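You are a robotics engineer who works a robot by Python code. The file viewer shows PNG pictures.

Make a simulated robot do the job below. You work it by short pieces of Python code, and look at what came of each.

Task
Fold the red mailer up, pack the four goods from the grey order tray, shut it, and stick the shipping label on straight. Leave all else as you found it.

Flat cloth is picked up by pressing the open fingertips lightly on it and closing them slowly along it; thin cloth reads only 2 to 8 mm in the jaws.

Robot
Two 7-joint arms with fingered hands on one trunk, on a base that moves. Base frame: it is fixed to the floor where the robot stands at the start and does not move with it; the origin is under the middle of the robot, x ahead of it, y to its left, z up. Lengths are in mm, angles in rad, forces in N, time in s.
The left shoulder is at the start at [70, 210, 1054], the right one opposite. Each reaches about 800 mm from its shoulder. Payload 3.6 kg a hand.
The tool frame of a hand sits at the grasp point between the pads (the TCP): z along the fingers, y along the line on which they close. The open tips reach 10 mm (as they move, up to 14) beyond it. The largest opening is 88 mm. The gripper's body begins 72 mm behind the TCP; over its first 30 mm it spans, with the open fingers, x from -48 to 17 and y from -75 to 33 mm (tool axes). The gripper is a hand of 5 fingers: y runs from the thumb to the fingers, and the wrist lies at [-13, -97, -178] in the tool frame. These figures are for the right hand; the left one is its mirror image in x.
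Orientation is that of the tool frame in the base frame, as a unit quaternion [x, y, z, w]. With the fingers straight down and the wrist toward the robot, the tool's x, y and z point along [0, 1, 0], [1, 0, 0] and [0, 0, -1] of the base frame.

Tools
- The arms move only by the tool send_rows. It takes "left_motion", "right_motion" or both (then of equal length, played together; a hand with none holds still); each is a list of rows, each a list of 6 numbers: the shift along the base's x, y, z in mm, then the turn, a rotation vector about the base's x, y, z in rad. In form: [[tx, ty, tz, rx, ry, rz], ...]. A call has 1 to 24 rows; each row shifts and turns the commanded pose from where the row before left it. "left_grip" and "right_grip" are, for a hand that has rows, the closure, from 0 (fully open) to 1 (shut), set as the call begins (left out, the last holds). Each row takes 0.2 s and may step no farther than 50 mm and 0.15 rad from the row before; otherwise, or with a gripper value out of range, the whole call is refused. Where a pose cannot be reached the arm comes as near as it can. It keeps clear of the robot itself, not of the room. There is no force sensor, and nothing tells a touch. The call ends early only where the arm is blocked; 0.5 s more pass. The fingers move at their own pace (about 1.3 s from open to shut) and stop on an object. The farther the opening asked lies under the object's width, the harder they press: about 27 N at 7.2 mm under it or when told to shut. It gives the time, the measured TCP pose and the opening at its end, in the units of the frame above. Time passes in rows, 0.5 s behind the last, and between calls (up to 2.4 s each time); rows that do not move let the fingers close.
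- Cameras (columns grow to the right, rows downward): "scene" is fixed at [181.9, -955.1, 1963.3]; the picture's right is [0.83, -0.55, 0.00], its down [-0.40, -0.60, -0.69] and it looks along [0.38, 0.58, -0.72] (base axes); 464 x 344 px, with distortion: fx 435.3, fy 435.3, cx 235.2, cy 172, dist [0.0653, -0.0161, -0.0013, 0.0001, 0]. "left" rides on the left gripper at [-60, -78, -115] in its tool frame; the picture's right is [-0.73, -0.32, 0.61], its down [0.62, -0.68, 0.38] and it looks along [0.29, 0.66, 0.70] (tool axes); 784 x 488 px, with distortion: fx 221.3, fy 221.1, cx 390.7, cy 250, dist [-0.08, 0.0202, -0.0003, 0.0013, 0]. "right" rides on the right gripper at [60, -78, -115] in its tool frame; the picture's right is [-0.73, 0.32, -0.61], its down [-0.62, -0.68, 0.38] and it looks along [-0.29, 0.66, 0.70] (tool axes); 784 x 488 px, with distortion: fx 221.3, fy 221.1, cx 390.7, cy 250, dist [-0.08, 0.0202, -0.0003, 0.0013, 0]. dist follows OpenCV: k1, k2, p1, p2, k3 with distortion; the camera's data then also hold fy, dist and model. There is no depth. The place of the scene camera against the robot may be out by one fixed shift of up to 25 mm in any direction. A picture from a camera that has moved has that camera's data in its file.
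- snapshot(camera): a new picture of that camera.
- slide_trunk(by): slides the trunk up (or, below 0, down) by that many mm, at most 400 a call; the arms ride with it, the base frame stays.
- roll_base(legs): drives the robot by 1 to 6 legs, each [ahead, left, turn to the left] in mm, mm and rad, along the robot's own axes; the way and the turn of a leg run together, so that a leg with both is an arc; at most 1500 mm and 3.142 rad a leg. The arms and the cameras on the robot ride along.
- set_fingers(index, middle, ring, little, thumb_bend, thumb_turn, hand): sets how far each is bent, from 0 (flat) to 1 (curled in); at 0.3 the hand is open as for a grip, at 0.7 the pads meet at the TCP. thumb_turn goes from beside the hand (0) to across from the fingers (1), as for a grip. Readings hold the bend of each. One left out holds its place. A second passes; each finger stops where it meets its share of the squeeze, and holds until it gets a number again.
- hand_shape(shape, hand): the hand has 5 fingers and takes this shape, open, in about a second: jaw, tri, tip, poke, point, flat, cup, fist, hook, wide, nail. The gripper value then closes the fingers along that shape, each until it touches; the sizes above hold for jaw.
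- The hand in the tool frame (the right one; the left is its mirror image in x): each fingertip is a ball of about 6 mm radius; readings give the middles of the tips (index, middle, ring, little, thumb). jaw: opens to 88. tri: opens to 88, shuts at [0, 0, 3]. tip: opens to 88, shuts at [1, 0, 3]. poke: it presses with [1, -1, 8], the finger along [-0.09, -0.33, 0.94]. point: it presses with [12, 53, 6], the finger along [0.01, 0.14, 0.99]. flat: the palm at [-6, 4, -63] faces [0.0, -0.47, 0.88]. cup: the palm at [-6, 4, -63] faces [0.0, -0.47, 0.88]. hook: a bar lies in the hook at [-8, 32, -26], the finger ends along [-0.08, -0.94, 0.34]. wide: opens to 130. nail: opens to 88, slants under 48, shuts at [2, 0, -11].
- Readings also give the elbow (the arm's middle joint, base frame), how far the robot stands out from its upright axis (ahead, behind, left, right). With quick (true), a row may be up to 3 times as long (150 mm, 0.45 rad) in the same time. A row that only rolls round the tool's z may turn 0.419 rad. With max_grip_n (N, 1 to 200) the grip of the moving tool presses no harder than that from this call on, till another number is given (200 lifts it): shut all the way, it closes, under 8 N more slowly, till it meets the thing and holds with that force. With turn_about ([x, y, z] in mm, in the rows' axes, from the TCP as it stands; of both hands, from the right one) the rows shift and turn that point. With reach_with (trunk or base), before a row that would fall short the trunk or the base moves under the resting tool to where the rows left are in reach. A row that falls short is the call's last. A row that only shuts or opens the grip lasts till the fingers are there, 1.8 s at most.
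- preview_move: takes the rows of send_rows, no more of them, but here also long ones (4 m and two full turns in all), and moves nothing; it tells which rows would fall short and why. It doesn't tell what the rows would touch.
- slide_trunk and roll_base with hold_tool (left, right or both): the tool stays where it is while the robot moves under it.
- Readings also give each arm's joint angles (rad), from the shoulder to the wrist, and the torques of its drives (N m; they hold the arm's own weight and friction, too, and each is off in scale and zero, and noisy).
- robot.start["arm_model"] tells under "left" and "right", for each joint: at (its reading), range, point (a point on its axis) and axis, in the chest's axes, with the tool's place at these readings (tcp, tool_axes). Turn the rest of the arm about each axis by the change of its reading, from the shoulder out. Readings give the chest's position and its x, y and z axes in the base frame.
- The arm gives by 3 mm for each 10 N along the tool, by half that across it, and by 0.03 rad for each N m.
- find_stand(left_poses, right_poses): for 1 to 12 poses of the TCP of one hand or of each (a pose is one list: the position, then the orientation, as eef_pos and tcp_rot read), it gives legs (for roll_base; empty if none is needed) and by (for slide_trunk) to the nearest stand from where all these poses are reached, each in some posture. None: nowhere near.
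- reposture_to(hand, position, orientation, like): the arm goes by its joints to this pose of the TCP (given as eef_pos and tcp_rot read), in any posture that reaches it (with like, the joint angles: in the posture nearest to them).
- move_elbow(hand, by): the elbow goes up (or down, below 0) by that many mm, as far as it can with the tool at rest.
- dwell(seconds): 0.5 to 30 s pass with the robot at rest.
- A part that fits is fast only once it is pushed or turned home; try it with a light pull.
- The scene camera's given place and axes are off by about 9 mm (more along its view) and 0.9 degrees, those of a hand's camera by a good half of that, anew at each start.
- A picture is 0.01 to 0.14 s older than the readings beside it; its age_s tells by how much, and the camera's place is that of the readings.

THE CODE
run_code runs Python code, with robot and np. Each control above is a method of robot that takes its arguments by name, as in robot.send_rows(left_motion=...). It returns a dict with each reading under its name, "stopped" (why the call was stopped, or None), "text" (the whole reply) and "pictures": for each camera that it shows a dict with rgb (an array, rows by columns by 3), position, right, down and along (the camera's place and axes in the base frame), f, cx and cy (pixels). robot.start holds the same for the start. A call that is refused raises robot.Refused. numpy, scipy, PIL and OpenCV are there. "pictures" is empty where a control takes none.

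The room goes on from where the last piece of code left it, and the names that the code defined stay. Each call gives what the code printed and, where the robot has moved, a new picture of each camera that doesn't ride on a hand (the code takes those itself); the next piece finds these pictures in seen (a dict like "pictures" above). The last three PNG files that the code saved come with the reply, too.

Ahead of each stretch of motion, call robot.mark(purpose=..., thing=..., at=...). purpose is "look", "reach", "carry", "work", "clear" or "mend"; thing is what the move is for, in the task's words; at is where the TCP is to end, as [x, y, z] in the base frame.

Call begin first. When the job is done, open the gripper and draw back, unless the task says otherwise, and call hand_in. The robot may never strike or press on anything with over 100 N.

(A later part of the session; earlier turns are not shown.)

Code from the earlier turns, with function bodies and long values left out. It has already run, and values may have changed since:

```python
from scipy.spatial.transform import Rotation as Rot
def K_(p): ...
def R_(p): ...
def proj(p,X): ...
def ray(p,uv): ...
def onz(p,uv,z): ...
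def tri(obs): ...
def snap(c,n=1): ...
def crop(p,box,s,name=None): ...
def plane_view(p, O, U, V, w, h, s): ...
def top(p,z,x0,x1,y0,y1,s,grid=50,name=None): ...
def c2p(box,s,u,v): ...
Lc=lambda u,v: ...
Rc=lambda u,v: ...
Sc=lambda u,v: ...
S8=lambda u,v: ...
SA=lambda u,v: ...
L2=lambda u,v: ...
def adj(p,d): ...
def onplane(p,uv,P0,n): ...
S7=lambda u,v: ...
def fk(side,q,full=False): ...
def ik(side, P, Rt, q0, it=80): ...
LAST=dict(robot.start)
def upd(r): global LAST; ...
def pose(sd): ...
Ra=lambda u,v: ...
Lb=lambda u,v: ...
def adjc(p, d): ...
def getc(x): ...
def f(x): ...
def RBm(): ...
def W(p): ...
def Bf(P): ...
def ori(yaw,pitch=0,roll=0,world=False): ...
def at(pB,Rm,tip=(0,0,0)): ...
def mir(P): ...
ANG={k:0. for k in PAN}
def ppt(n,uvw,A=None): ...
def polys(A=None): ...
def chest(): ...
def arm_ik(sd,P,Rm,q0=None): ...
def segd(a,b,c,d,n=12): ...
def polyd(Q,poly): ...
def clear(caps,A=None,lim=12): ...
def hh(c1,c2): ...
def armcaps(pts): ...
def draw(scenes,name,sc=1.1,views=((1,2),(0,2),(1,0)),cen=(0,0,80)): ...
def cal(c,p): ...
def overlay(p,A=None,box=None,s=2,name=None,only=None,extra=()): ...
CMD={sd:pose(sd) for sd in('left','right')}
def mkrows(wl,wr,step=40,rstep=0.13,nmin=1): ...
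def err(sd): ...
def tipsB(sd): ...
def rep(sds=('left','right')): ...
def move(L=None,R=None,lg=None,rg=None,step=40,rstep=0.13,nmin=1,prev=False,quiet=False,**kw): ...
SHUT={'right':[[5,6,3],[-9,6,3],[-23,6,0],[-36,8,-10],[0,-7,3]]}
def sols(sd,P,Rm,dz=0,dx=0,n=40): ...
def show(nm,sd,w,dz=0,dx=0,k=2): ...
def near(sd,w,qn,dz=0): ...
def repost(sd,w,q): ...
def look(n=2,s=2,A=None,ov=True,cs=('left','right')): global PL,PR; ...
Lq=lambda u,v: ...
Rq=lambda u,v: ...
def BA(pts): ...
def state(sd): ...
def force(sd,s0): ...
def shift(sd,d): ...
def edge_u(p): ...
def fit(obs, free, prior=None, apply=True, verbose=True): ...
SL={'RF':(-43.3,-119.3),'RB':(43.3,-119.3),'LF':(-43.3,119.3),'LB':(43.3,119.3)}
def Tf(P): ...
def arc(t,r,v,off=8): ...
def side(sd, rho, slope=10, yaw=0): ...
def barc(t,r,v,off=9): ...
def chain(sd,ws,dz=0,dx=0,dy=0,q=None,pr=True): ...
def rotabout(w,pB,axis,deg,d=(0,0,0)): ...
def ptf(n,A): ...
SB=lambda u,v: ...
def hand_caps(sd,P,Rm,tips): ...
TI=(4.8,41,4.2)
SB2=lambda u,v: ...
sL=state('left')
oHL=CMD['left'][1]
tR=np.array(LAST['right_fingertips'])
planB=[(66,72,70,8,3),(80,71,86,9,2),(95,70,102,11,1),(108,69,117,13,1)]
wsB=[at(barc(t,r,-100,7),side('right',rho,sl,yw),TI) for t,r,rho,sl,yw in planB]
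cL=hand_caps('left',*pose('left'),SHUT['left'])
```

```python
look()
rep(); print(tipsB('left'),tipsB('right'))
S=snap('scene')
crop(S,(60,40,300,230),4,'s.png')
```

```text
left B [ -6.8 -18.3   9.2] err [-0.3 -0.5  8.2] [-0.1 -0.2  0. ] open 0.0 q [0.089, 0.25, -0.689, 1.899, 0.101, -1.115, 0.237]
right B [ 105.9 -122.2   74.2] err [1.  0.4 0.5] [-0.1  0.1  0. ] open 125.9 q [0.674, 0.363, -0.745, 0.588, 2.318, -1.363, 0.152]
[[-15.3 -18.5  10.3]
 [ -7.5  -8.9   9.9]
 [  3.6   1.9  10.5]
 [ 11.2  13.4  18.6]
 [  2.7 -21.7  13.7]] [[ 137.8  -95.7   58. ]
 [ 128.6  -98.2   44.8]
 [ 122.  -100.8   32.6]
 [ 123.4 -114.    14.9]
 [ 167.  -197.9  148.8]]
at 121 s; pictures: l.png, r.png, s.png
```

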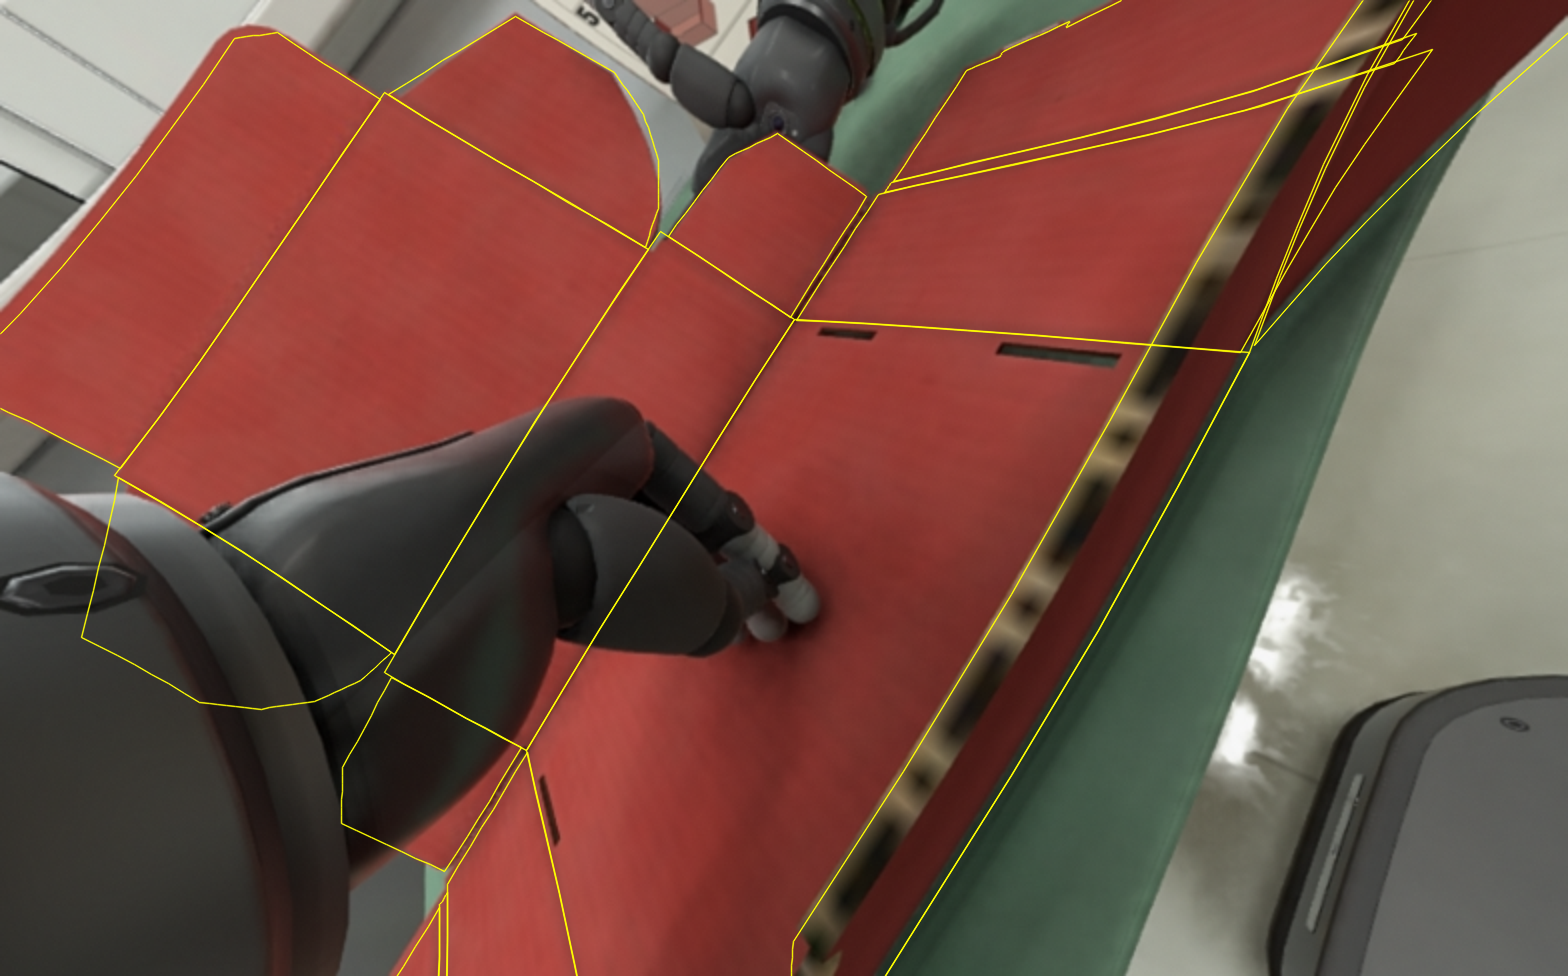

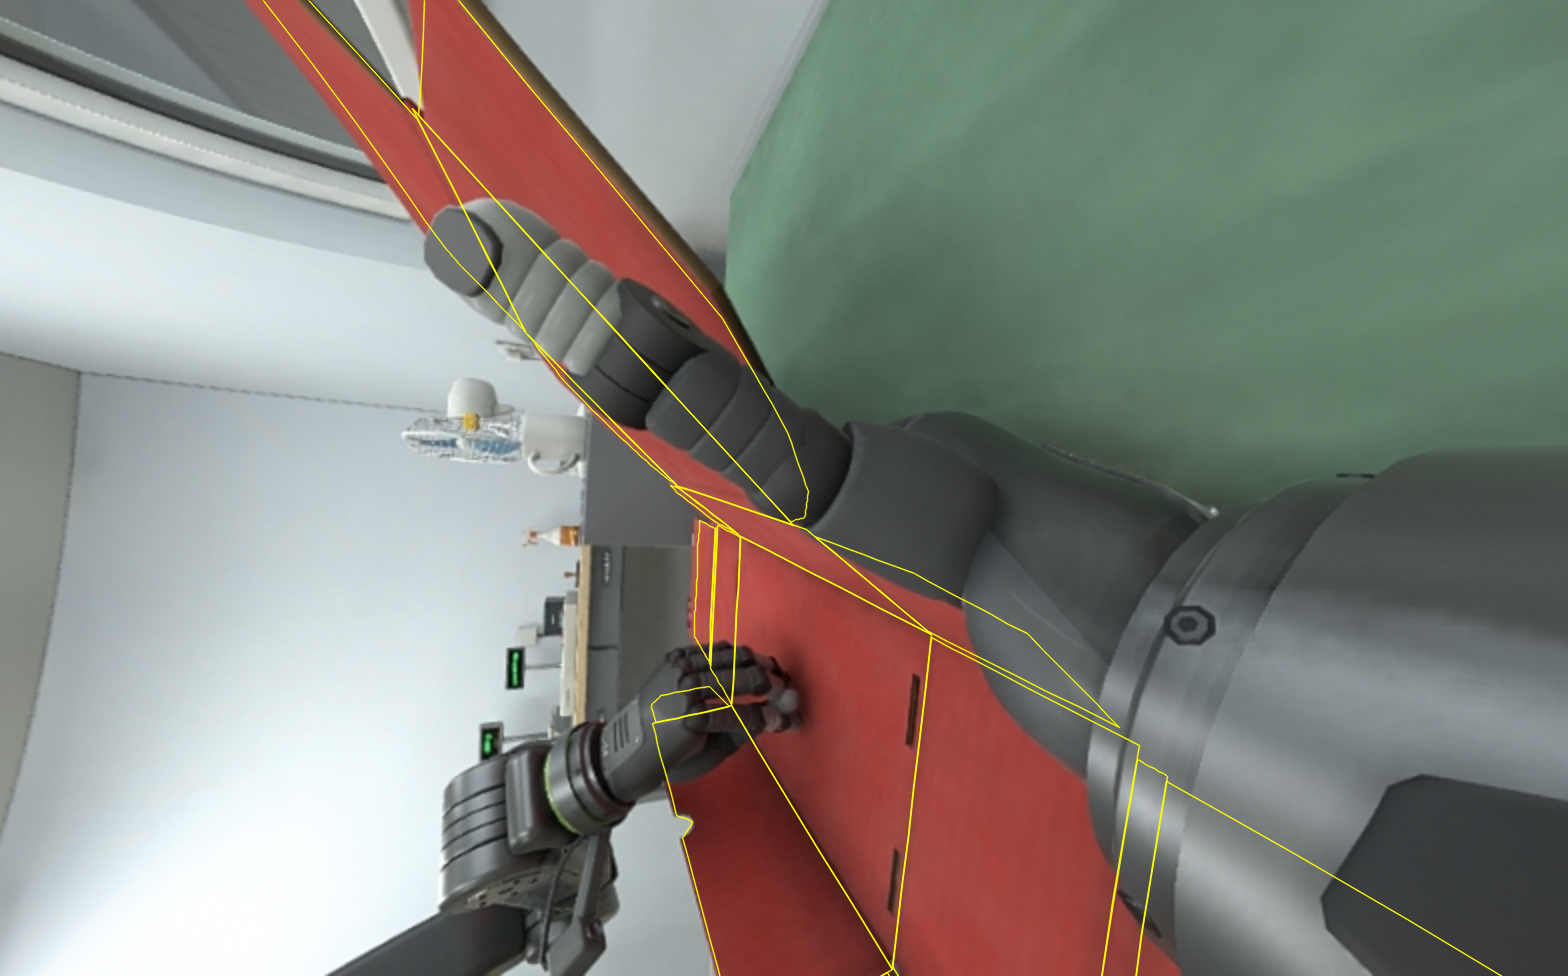

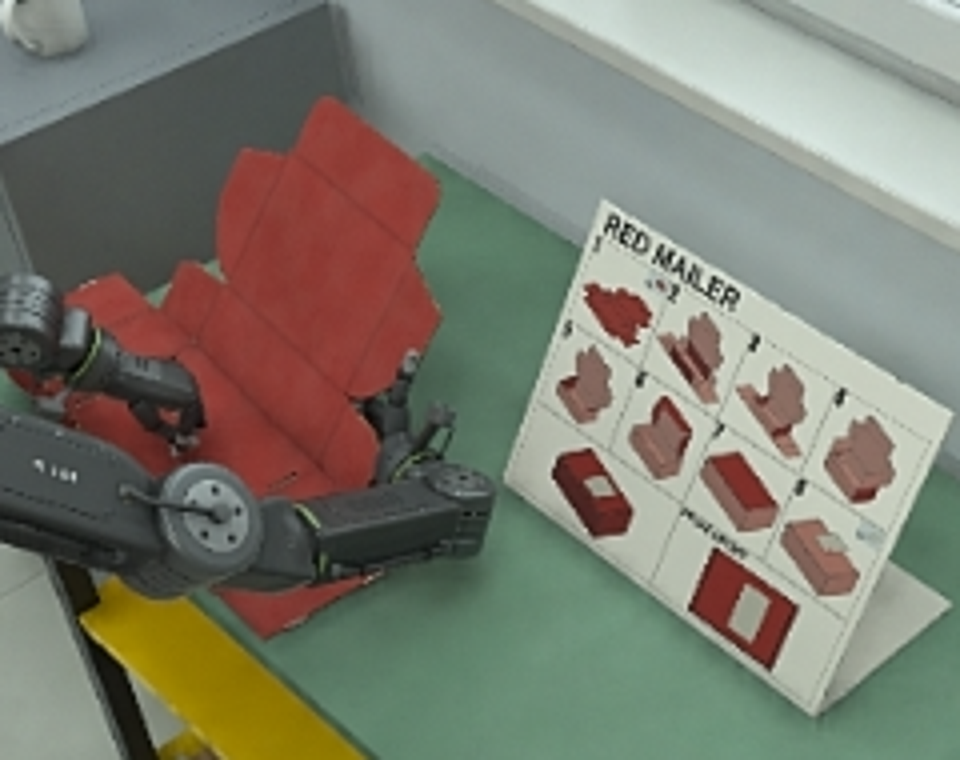

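```python
robot.mark(purpose='work',thing='red mailer back wall',at=wsB[-1][0].round().tolist())
move(R=wsB,step=20,rstep=0.12)
A=dict(ANG); A['back']=106; A['lid']=0
look(A=A); print(tipsB('left'),tipsB('right'))
```

```text
right B [  44.2 -130.8   58.9] err [0.7 0.  2.4] [-0.1 -0.  -0.3] open 124.4 q [0.431, 0.555, -0.644, 1.159, 2.154, -1.15, -0.67]
[[-14.4 -18.    7.2]
 [ -7.7  -8.2   8.1]
 [  4.8   1.9   8. ]
 [ 10.9  14.1  16.7]
 [  2.5 -21.   11.9]] [[  69.8  -99.1   74.5]
 [  76.6 -103.2   58.7]
 [  86.2 -106.9   48.8]
 [ 103.6 -119.6   43.9]
 [  14.6 -192.   160.9]]
at 124 s; pictures: scene, l.png, r.png
```

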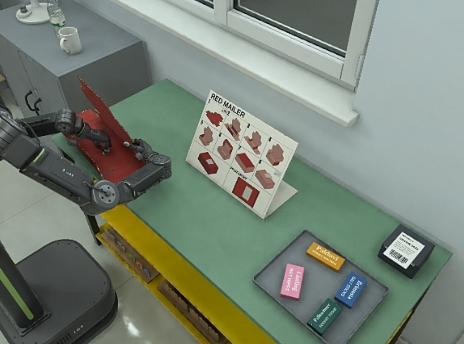

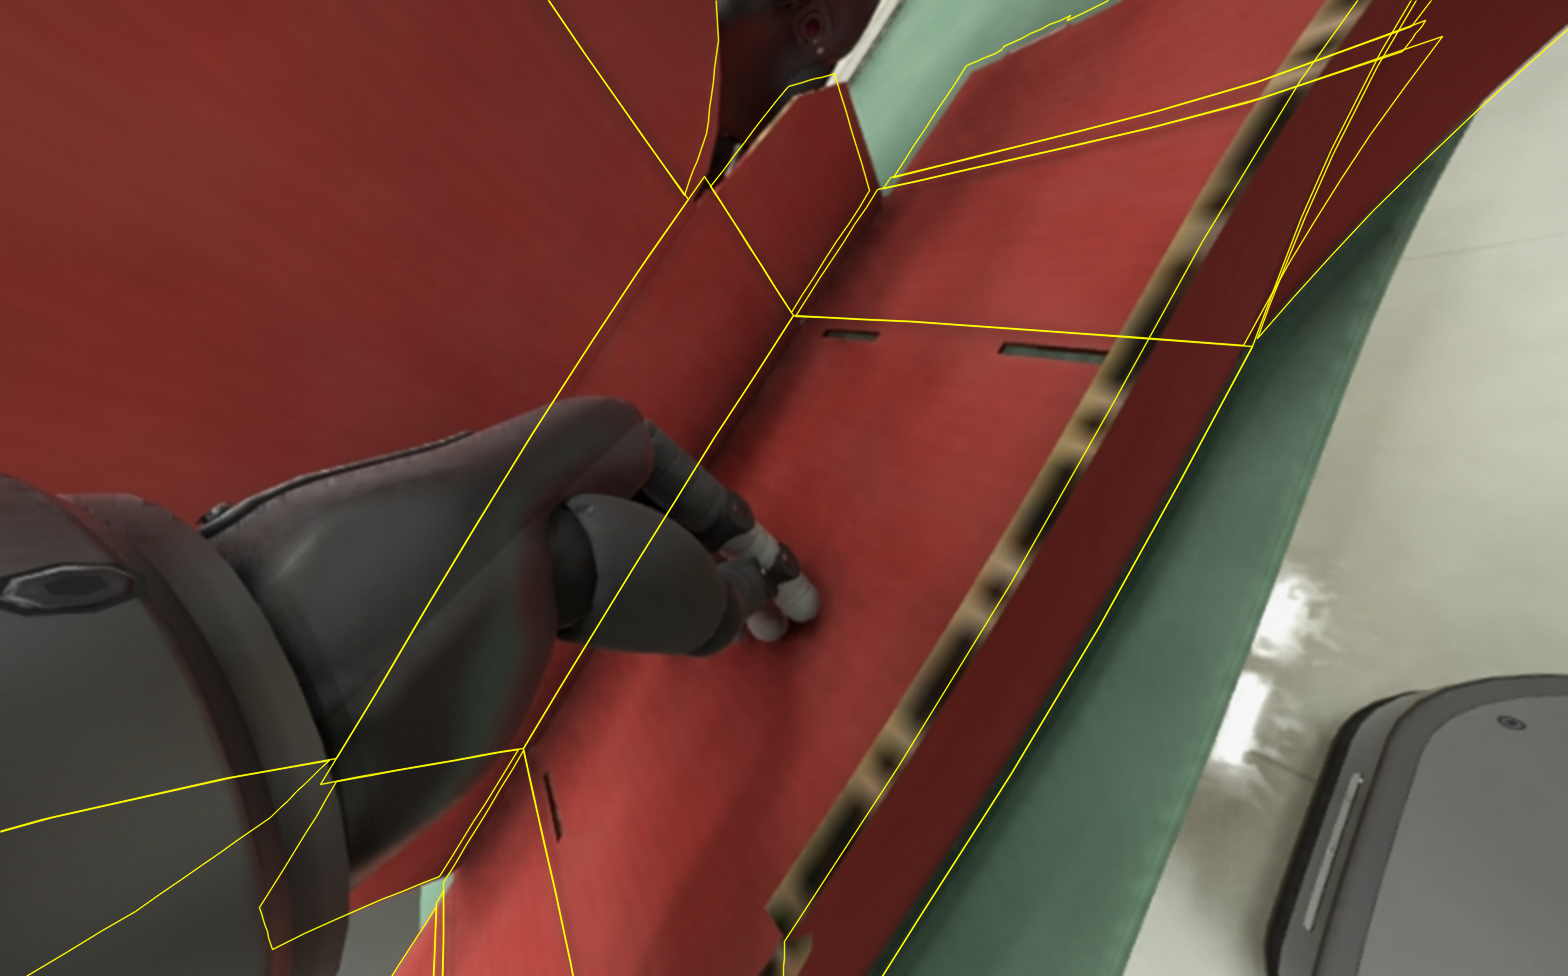

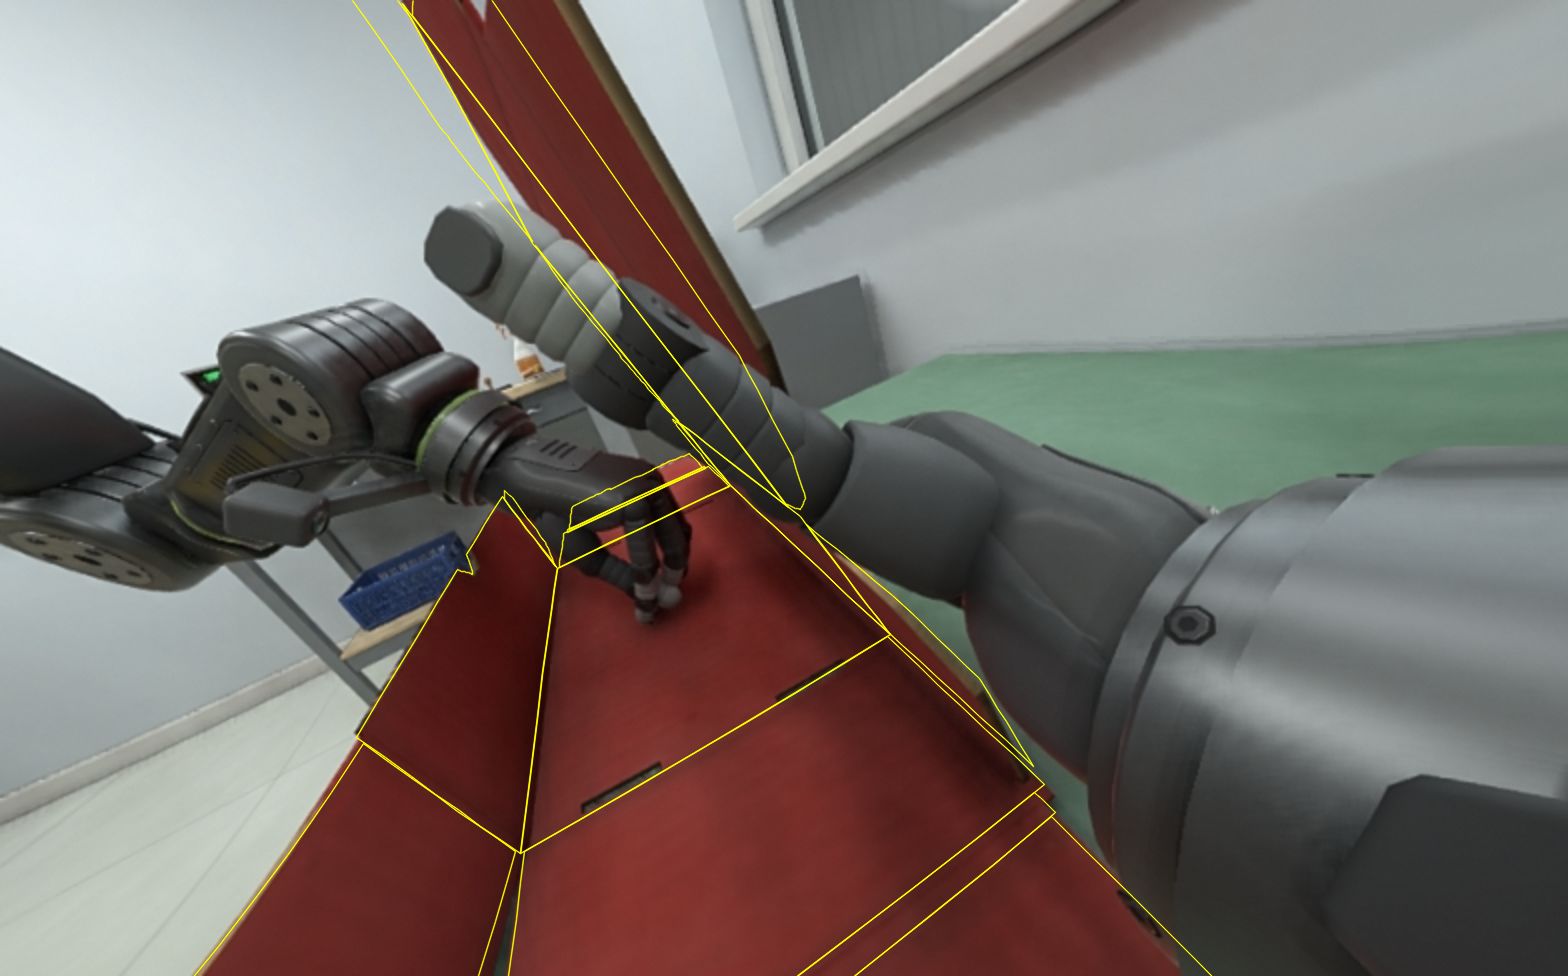

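```python
ANG['back']=106; ANG['lid']=2
obs=[(PL,L2(1000,351),'base',(-43.3+17,-119.3)),(PL,L2(851,335),'base',(43.3,-119.3)),(PL,L2(552,806),'base',(43.3,119.3)),(PR,L2(621,788),'base',(-43.3,-119.3)),(PR,L2(810,678),'base',(43.3,-119.3))]
print(SL)
fit(obs[1:],['x','y','th','pitch'],apply=False)
tl=np.array(LAST['left_fingertips']); tr=np.array(LAST['right_fingertips'])
for yaw,pit,u in [(-25,3,-40),(-25,3,-45),(-25,-3,-45),(-10,3,-42),(0,0,-40),(-35,0,-45)]:
    w=at((u,-14,0),ori(yaw,pit),(0,0,9))
    caps=hand_caps('left',w[0],w[1],tl)
    for lid in (-15,-25,-35):
        A=dict(ANG); A.update(back=148,lid=lid,pitch=0)
        print(yaw,pit,u,lid,{k:v for k,v in clear(caps,A,6).items() if k[1] not in('base','table')})
    chain('left',[w])
plan2=[(118,69,128,15,0),(130,68,142,17,0),(140,68,152,19,0),(148,68,160,21,0)]
ws2=[at(barc(t,r,-100,7),side('right',rho,sl,yw),TI) for t,r,rho,sl,yw in plan2]
chain('right',ws2)
wH=at((-42,-14,0),ori(-25,3),(0,0,9))
sc=[]
for (t,*_),w in zip(plan2,ws2):
    A=dict(ANG); A.update(back=t,lid=min(0,(125-t)*1.2),pitch=0)
    cr=hand_caps('right',w[0],w[1],tr); cl=hand_caps('left',wH[0],wH[1],tl)
    print(t,clear(cr,A,8),hh(cl,cr))
    if t in(130,148): sc.append((A,[cl,cr]))
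draw(sc,'d.png')
```

```text
{'RF': (-43.3, -119.3), 'RB': (43.3, -119.3), 'LF': (-43.3, 119.3), 'LB': (43.3, 119.3)}
{'x': 444.1, 'y': 438.8, 'th': 6.8, 'pitch': -0.3} res [1.3 0.6 1.  1.3]
-25 3 -40 -15 {('wrist', 'lid'): -6, ('flange', 'lid'): -12, ('palm', 'lid'): -12, ('f0', 'lid'): 6, ('f1', 'lid'): 1, ('f2', 'lid'): -3, ('f3', 'lid'): -7, ('wrist', 'tuck'): -29, ('flange', 'tuck'): -12}
-25 3 -40 -25 {('palm', 'lid'): -4, ('f2', 'lid'): 5, ('f3', 'lid'): 0, ('wrist', 'tuck'): 6}
-25 3 -40 -35 {('palm', 'lid'): 4}
[-0.    0.29 -0.7   2.    0.05 -1.13  0.27] err 0.0 0.0 mg 0.29 elb [-227.   19.] 905.0 wr [ -16. -179.] 945.0
-25 3 -45 -15 {('wrist', 'lid'): -1, ('flange', 'lid'): -8, ('palm', 'lid'): -9, ('f1', 'lid'): 4, ('f2', 'lid'): 1, ('f3', 'lid'): -4, ('wrist', 'tuck'): -25, ('flange', 'tuck'): -9}
-25 3 -45 -25 {('palm', 'lid'): 0, ('f3', 'lid'): 5}
-25 3 -45 -35 {}
[-0.01  0.29 -0.7   2.01  0.04 -1.13  0.27] err 0.0 0.0 mg 0.29 elb [-232.   20.] 905.0 wr [ -20. -179.] 945.0
-25 -3 -45 -15 {('wrist', 'lid'): -10, ('flange', 'lid'): -24, ('palm', 'lid'): -12, ('f1', 'lid'): 1, ('f2', 'lid'): -3, ('f3', 'lid'): -7, ('wrist', 'tuck'): -41, ('flange', 'tuck'): -24}
-25 -3 -45 -25 {('wrist', 'lid'): 2, ('flange', 'lid'): 4, ('palm', 'lid'): -5, ('f2', 'lid'): 5, ('f3', 'lid'): 0, ('wrist', 'tuck'): -9, ('flange', 'tuck'): 4}
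-25 -3 -45 -35 {('palm', 'lid'): 3}
[ 0.05  0.26 -0.71  1.98  0.09 -1.27  0.26] err 0.0 0.0 mg 0.15 elb [-213.   10.] 904.0 wr [  -4. -189.] 955.0
-10 3 -42 -15 {('flange', 'lid'): -3, ('palm', 'lid'): -5, ('f0', 'lid'): 6, ('f1', 'lid'): 3, ('f2', 'lid'): 2, ('f3', 'lid'): 0, ('wrist', 'tuck'): -19, ('flange', 'tuck'): -4}
-10 3 -42 -25 {('palm', 'lid'): 5}
-10 3 -42 -35 {}
[-0.08  0.17 -0.67  2.   -0.22 -1.2   0.46] err 0.0 0.0 mg 0.22 elb [-252.  -17.] 898.0 wr [ -31. -204.] 945.0
0 0 -40 -15 {('wrist', 'lid'): 2, ('flange', 'lid'): -10, ('palm', 'lid'): -4, ('f0', 'lid'): 1, ('f1', 'lid'): 1, ('f2', 'lid'): 1, ('f3', 'lid'): 1, ('wrist', 'tuck'): -28, ('flange', 'tuck'): -11}
0 0 -40 -25 {('palm', 'lid'): 4}
0 0 -40 -35 {}
[-0.08  0.07 -0.65  1.97 -0.33 -1.31  0.57] err 0.0 0.0 mg 0.11 elb [-252.  -46.] 896.0 wr [ -25. -223.] 950.0
-35 0 -45 -15 {('wrist', 'lid'): -14, ('flange', 'lid'): -22, ('palm', 'lid'): -12, ('f1', 'lid'): 3, ('f2', 'lid'): -2, ('f3', 'lid'): -7, ('wrist', 'tuck'): -42, ('flange', 'tuck'): -22}
-35 0 -45 -25 {('wrist', 'lid'): 0, ('flange', 'lid'): 5, ('palm', 'lid'): -6, ('f2', 'lid'): 5, ('f3', 'lid'): -2, ('wrist', 'tuck'): -8, ('flange', 'tuck'): 6}
-35 0 -45 -35 {('palm', 'lid'): 1, ('f3', 'lid'): 6}
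[ 0.08  0.35 -0.73  1.99  0.24 -1.16  0.13] err 0.0 0.0 mg 0.26 elb [-205.   35.] 912.0 wr [  -1. -171.] 950.0
[ 0.41  0.56 -0.64  1.2   2.11 -1.15 -0.83] err 0.0 0.0 mg 0.26 elb [-122. -621.] 967.0 wr [ 148. -563.] 873.0
[ 0.38  0.58 -0.62  1.26  2.05 -1.13 -1.03] err 0.0 0.0 mg 0.28 elb [-131. -625.] 965.0 wr [ 140. -559.] 875.0
[ 0.35  0.59 -0.62  1.3   2.01 -1.11 -1.17] err 0.0 0.0 mg 0.31 elb [-138. -628.] 964.0 wr [ 133. -556.] 878.0
[ 0.34  0.6  -0.62  1.34  1.96 -1.09 -1.28] err 0.0 0.0 mg 0.33 elb [-142. -630.] 963.0 wr [ 128. -552.] 880.0
118 {('t0', 'back'): 2, ('t1', 'back'): 4, ('t0', 'lid'): 3, ('th', 'duR'): 4, ('t4', 'duR'): 5} (95, 'palm', 't0')
130 {('t0', 'back'): 2, ('t1', 'back'): 5, ('t0', 'lid'): 3, ('th', 'duR'): 6, ('t4', 'duR'): 7} (86, 'palm', 't0')
140 {('t0', 'back'): 2, ('t1', 'back'): 5, ('t0', 'lid'): 3} (80, 'palm', 't0')
148 {('t0', 'back'): 2, ('t1', 'back'): 5, ('t0', 'lid'): 3} (76, 'f0', 't0')
at 124 s; pictures: d.png
```

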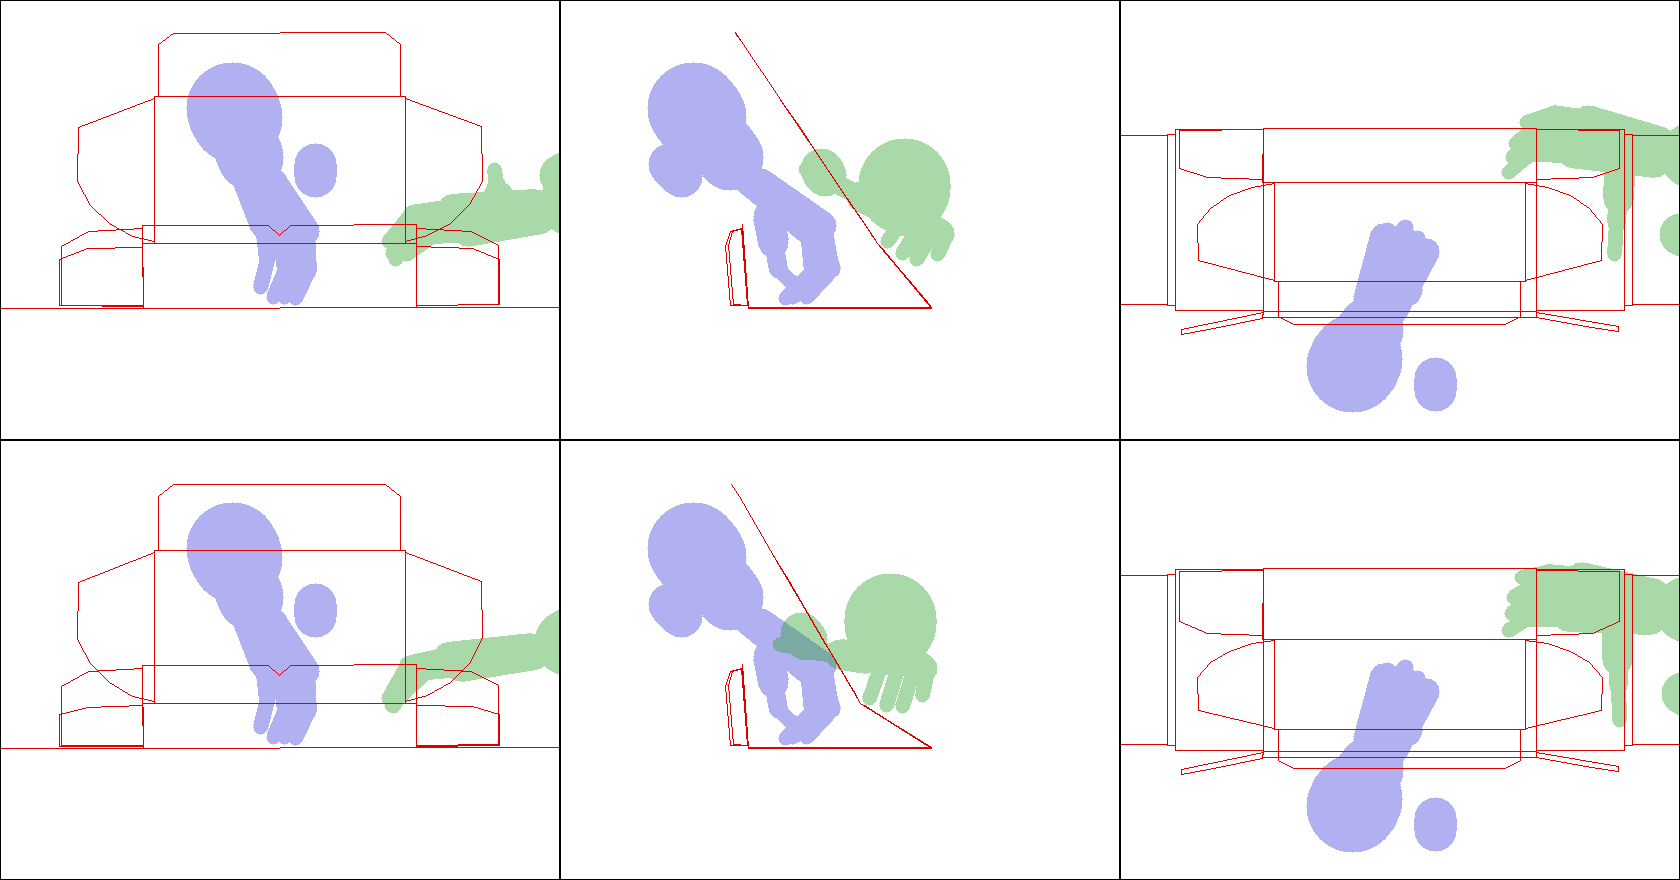

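```python
fit(obs[1:],['x','y','th'],verbose=True); ANG['pitch']=0; ANG['roll']=0
bw=lambda t,r,rho,sl,yw: at(barc(t,r,-100,7),side('right',rho,sl,yw),TI)
planR=[(90,70,96,10,1),(70,72,74,8,3),(56,72,58,7,4),(45,72,46,7,5)]
wsR=[bw(*p) for p in planR]
chain('right',wsR)
for p,w in zip(planR,wsR):
    A=dict(ANG); A.update(back=p[0],lid=-5)
    print(p,clear(hand_caps('right',w[0],w[1],tr),A,10))
oH2=ori(-12,3)
wH=at((-43,-22,0),oH2,(0,0,9)); chain('left',[wH])
print(clear(hand_caps('left',wH[0],wH[1],tl),dict(ANG,back=148,lid=-22),15))
print(Bf(CMD['left'][0]),Bf(CMD['left'][0]+CMD['left'][1]@[0,0,9]))
```

```text
{'x': 443.7, 'y': 436.5, 'th': 7.1} res [6.  2.4 0.9 0.5]
[ 0.51  0.5  -0.68  0.98  2.24 -1.23 -0.4 ] err 0.0 0.0 mg 0.19 elb [ -97. -604.] 972.0 wr [ 169. -570.] 856.0
[ 0.56  0.46 -0.71  0.84  2.31 -1.25 -0.09] err 0.0 0.0 mg 0.17 elb [ -82. -591.] 976.0 wr [ 179. -571.] 844.0
[ 0.61  0.41 -0.74  0.7   2.35 -1.28  0.12] err 0.0 0.0 mg 0.13 elb [ -67. -576.] 980.0 wr [ 186. -571.] 833.0
[ 0.65  0.37 -0.76  0.59  2.38 -1.3   0.28] err 0.0 0.0 mg 0.11 elb [ -58. -565.] 983.0 wr [ 189. -570.] 825.0
(90, 70, 96, 10, 1) {('t0', 'back'): 3, ('t1', 'back'): 3, ('t2', 'back'): 9, ('t0', 'lid'): 3, ('palm', 'eBR'): 9}
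(70, 72, 74, 8, 3) {('t0', 'back'): 3, ('t1', 'back'): 3, ('t2', 'back'): 7, ('t0', 'lid'): 3, ('palm', 'eBR'): 0, ('t0', 'duR'): 10}
(56, 72, 58, 7, 4) {('t0', 'back'): 3, ('t1', 'back'): 2, ('t2', 'back'): 6, ('t0', 'lid'): 3, ('palm', 'eBR'): -4, ('t0', 'duR'): 10, ('palm', 'table'): 8, ('f3', 'table'): 5, ('t3', 'table'): 6}
(45, 72, 46, 7, 5) {('t0', 'back'): 3, ('t1', 'back'): 2, ('t2', 'back'): 6, ('t0', 'lid'): 3, ('palm', 'eBR'): -7, ('thb', 'eBR'): 9, ('t0', 'duR'): 9, ('palm', 'table'): 0, ('f2', 'table'): 4, ('t2', 'table'): 5, ('f3', 'table'): -5, ('t3', 'table'): -3}
[-0.07  0.16 -0.69  1.99 -0.21 -1.2   0.45] err 0.0 0.0 mg 0.22 elb [-249.  -21.] 897.0 wr [ -32. -211.] 945.0
{('t0', 'base'): 3, ('t1', 'base'): 4, ('t2', 'base'): 4, ('t3', 'base'): 12, ('t4', 'base'): 7, ('thb', 'front'): 9, ('th', 'front'): 15, ('palm', 'lid'): 2, ('f0', 'lid'): 13, ('f1', 'lid'): 9, ('f2', 'lid'): 8, ('f3', 'lid'): 6, ('wrist', 'tuck'): 6, ('t0', 'table'): 6, ('t1', 'table'): 7, ('t2', 'table'): 7, ('t4', 'table'): 10}
[ -6.399 -15.385   0.988] [ -5.974 -15.589  -8.   ]
at 124 s; pictures: none, as the robot has not moved
```

```python
fit(obs[1:],['x','y','th'],verbose=True)
old54=(np.array([562.459, 329.746, 836.743]), Rot.from_matrix(np.array([[0.56,0.596,-0.576],[0.159,0.605,0.78],[0.813,-0.529,0.244]])).as_matrix())
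robot.mark(purpose='work',thing='red mailer back wall',at=old54[0].round().tolist())
w118=bw(118,69,128,15,0)
move(R=[w118],step=20,rstep=0.12,quiet=True)
move(R=[wsB[2],wsB[1],wsB[0],old54],step=30,rstep=0.14)
A=dict(ANG); A['back']=55; A['lid']=-6
look(A=A,cs=('left',)); print(tipsB('left'),tipsB('right'))
```

```text
{'x': 444.0, 'y': 438.4, 'th': 6.8} res [1.8 0.3 0.5 1.2]
right B [ 103.3 -121.8   76. ] err [-1.5  0.1  2.3] [-0.   0.  -0.1] open 122.3 q [0.661, 0.367, -0.74, 0.607, 2.314, -1.356, 0.152]
[[-14.7 -17.4   7.2]
 [ -7.9  -7.5   8.1]
 [  4.6   2.6   8. ]
 [ 10.7  14.8  16.7]
 [  2.3 -20.3  11.9]] [[ 131.6  -97.1   64.2]
 [ 124.1  -97.8   47.6]
 [ 119.4 -100.4   34.4]
 [ 120.7 -113.6   16.7]
 [ 164.2 -197.6  150.6]]
at 128 s; pictures: scene, l.png
```

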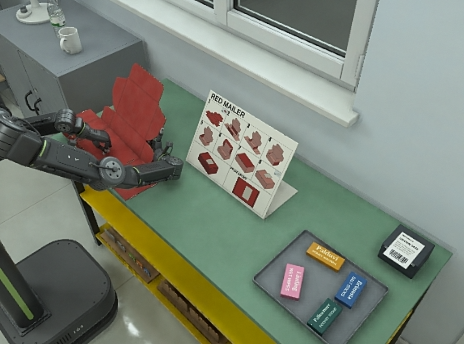

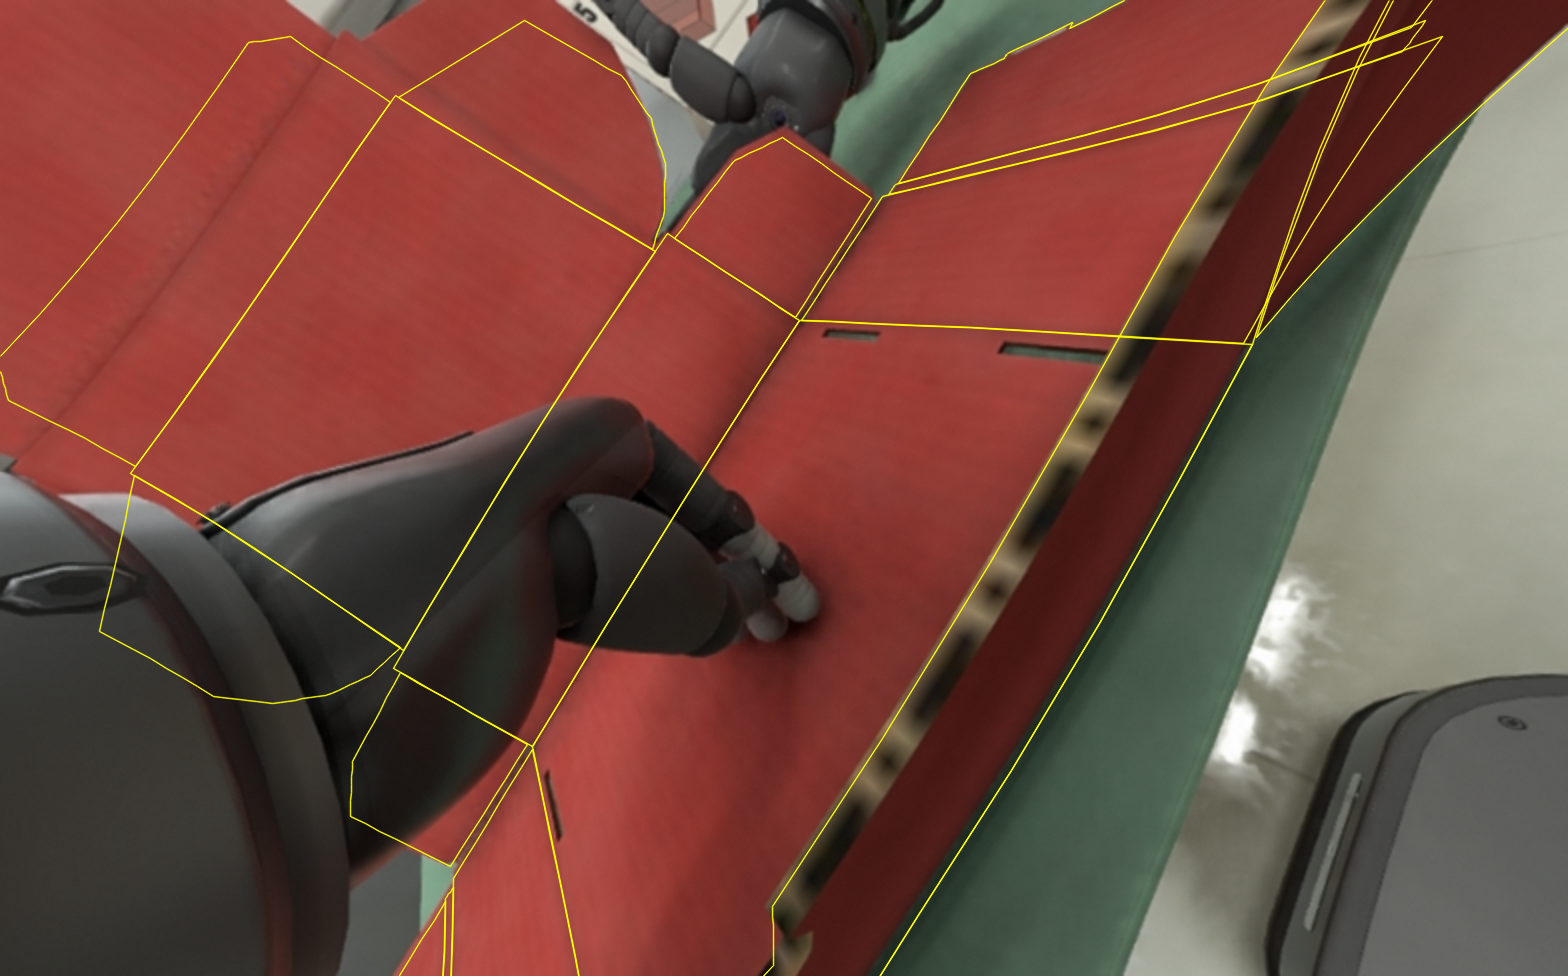

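```python
ANG.update(back=58,lid=4)
obs=[(PL,L2(851,335),'base',SL['RB']),(PL,L2(552,806),'base',SL['LB']),(PL,L2(344,32),'lid',(321,-114)),(PL,L2(782,128),'eBR',(141,-200)),(PL,L2(730,155),'eBR',(154,-175)),(PL,L2(14,468),'tuck',(321,110))]
fit(obs,['back','lid'])
overlay(PL,name='l.png')
print(LAST['right_finger bends'] if 'right_finger bends' in LAST else [k for k in LAST])
print(np.array(LAST['right_fingertips']))
```

```text
{'back': 58.7, 'lid': -1.7} res [1.8 0.1 2.3 1.8 2.2 4.1]
['stopped', 'text', 'clock', 'left_eef_pos', 'left_tcp_rot', 'left_opening', 'left_shape', 'left_bend', 'left_fingertips', 'left_joint angles', 'left_joint torques', 'left_elbow', 'right_eef_pos', 'right_tcp_rot', 'right_opening', 'right_shape', 'right_bend', 'right_fingertips', 'right_joint angles', 'right_joint torques', 'right_elbow', 'trunk travel left (down, up)', 'robot x, y, heading', 'stands out', 'chest position', 'chest axes', 'pictures', 'arm_model', "left joints allow a turn about the tool's z of", "right joints allow a turn about the tool's z of"]
[[  8.9  38.1   4.4]
 [ -8.9  41.5   3.4]
 [-22.6  44.    0.2]
 [-37.4  47.3 -15.9]
 [ 88.8 -39.1 -74.9]]
at 128 s; pictures: l.png
```

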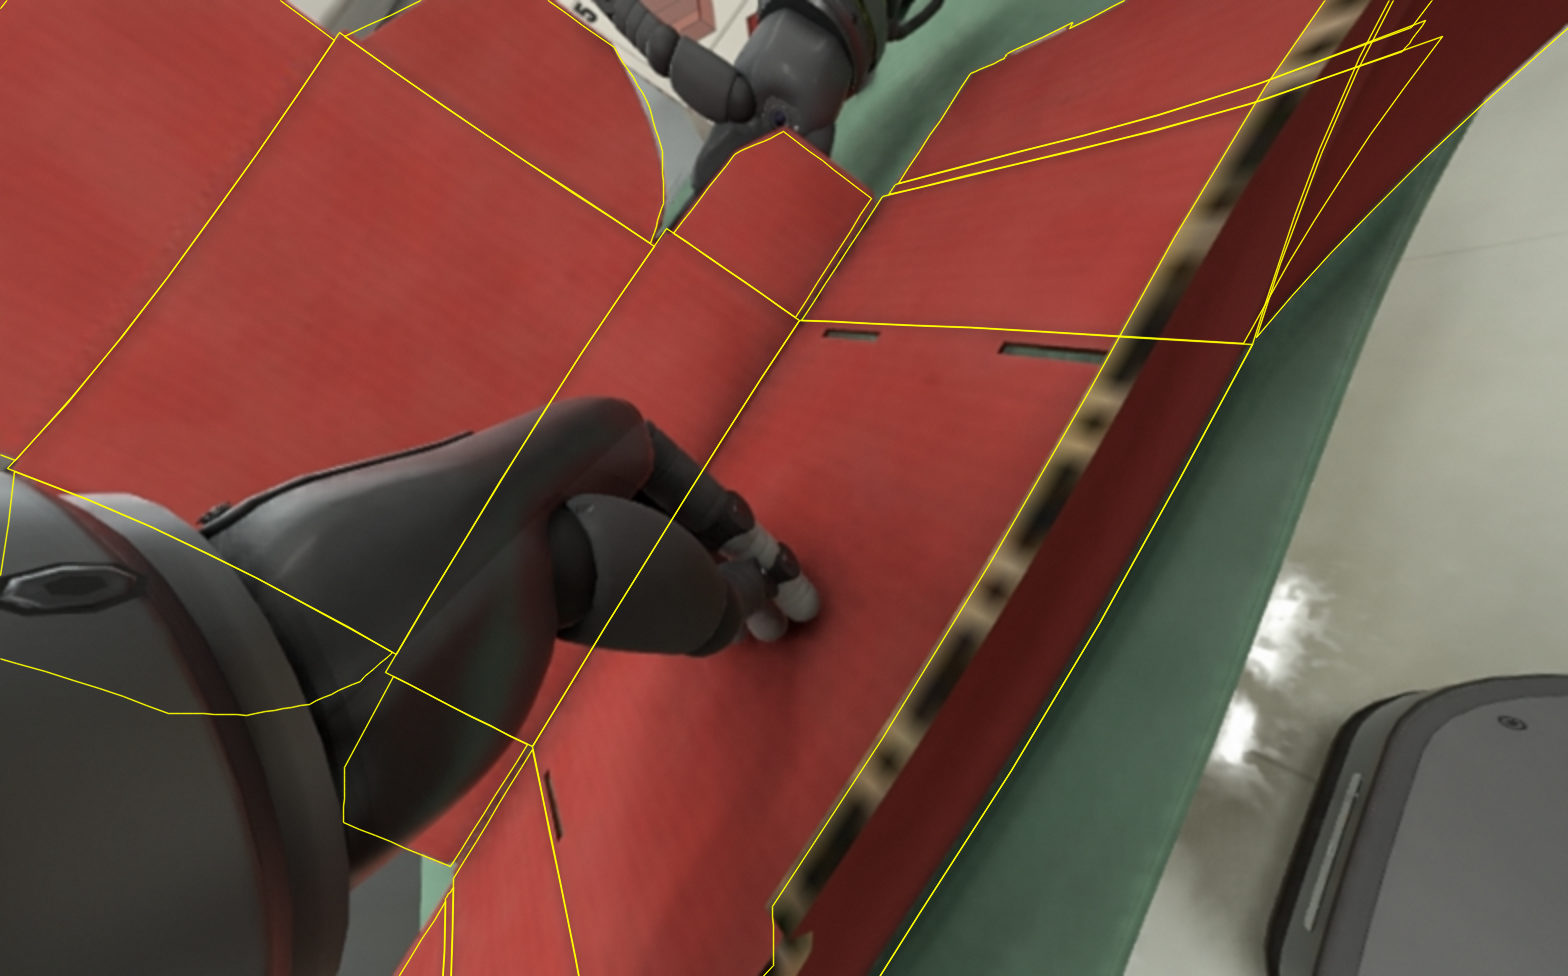

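```python
wH=at((-43,-22,-9),oH2,(0,0,9))
robot.mark(purpose='work',thing='red mailer back wall',at=wH[0].round().tolist())
Rb=shift('right',(7,0,-3))
move(L=[CMD['left'],at((-12,-17,12),CMD['left'][1],(0,0,9)),at((-40,-21,12),oH2,(0,0,9)),wH],R=[Rb,Rb,Rb,Rb],step=30,rstep=0.14)
ws2=[bw(66,70,70,8,3),bw(80,69,86,9,2),bw(95,68,102,11,1),bw(112,67,121,14,1),bw(130,66,142,17,0)]
robot.mark(purpose='work',thing='red mailer back wall',at=ws2[-1][0].round().tolist())
move(R=ws2,step=25,rstep=0.14)
A=dict(ANG); A['back']=128; A['lid']=-2
look(A=A); print(tipsB('left'),tipsB('right'))
```

```text
left B [-41.3 -21.5   7.5] err [2.1 0.4 7.5] [-0.3 -0.4  0.2] open 0.0 q [-0.03, 0.216, -0.745, 1.988, -0.199, -1.194, 0.531]
right B [ 110.6 -121.5   69.8] err [-1.2  0.5 -0.9] [-0.   0.  -0.1] open 122.2 q [0.721, 0.314, -0.74, 0.452, 2.309, -1.415, 0.099]
right B [  31.3 -133.6   39.4] err [-0.3  0.9  1.8] [ 0.2  0.1 -0.3] open 123.6 q [0.377, 0.578, -0.618, 1.258, 2.056, -1.126, -1.035]
[[-46.9 -26.    6.7]
 [-44.4 -12.8   8.1]
 [-34.6  -0.    8. ]
 [-31.6  13.2  16.8]
 [-30.7 -22.9  13.6]] [[  43.4  -98.3   60.7]
 [  57.6 -101.8   49.7]
 [  70.8 -104.4   44.8]
 [  90.  -114.8   48.5]
 [ -30.4 -194.3  126.2]]
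at 133 s; pictures: scene, l.png, r.png
```

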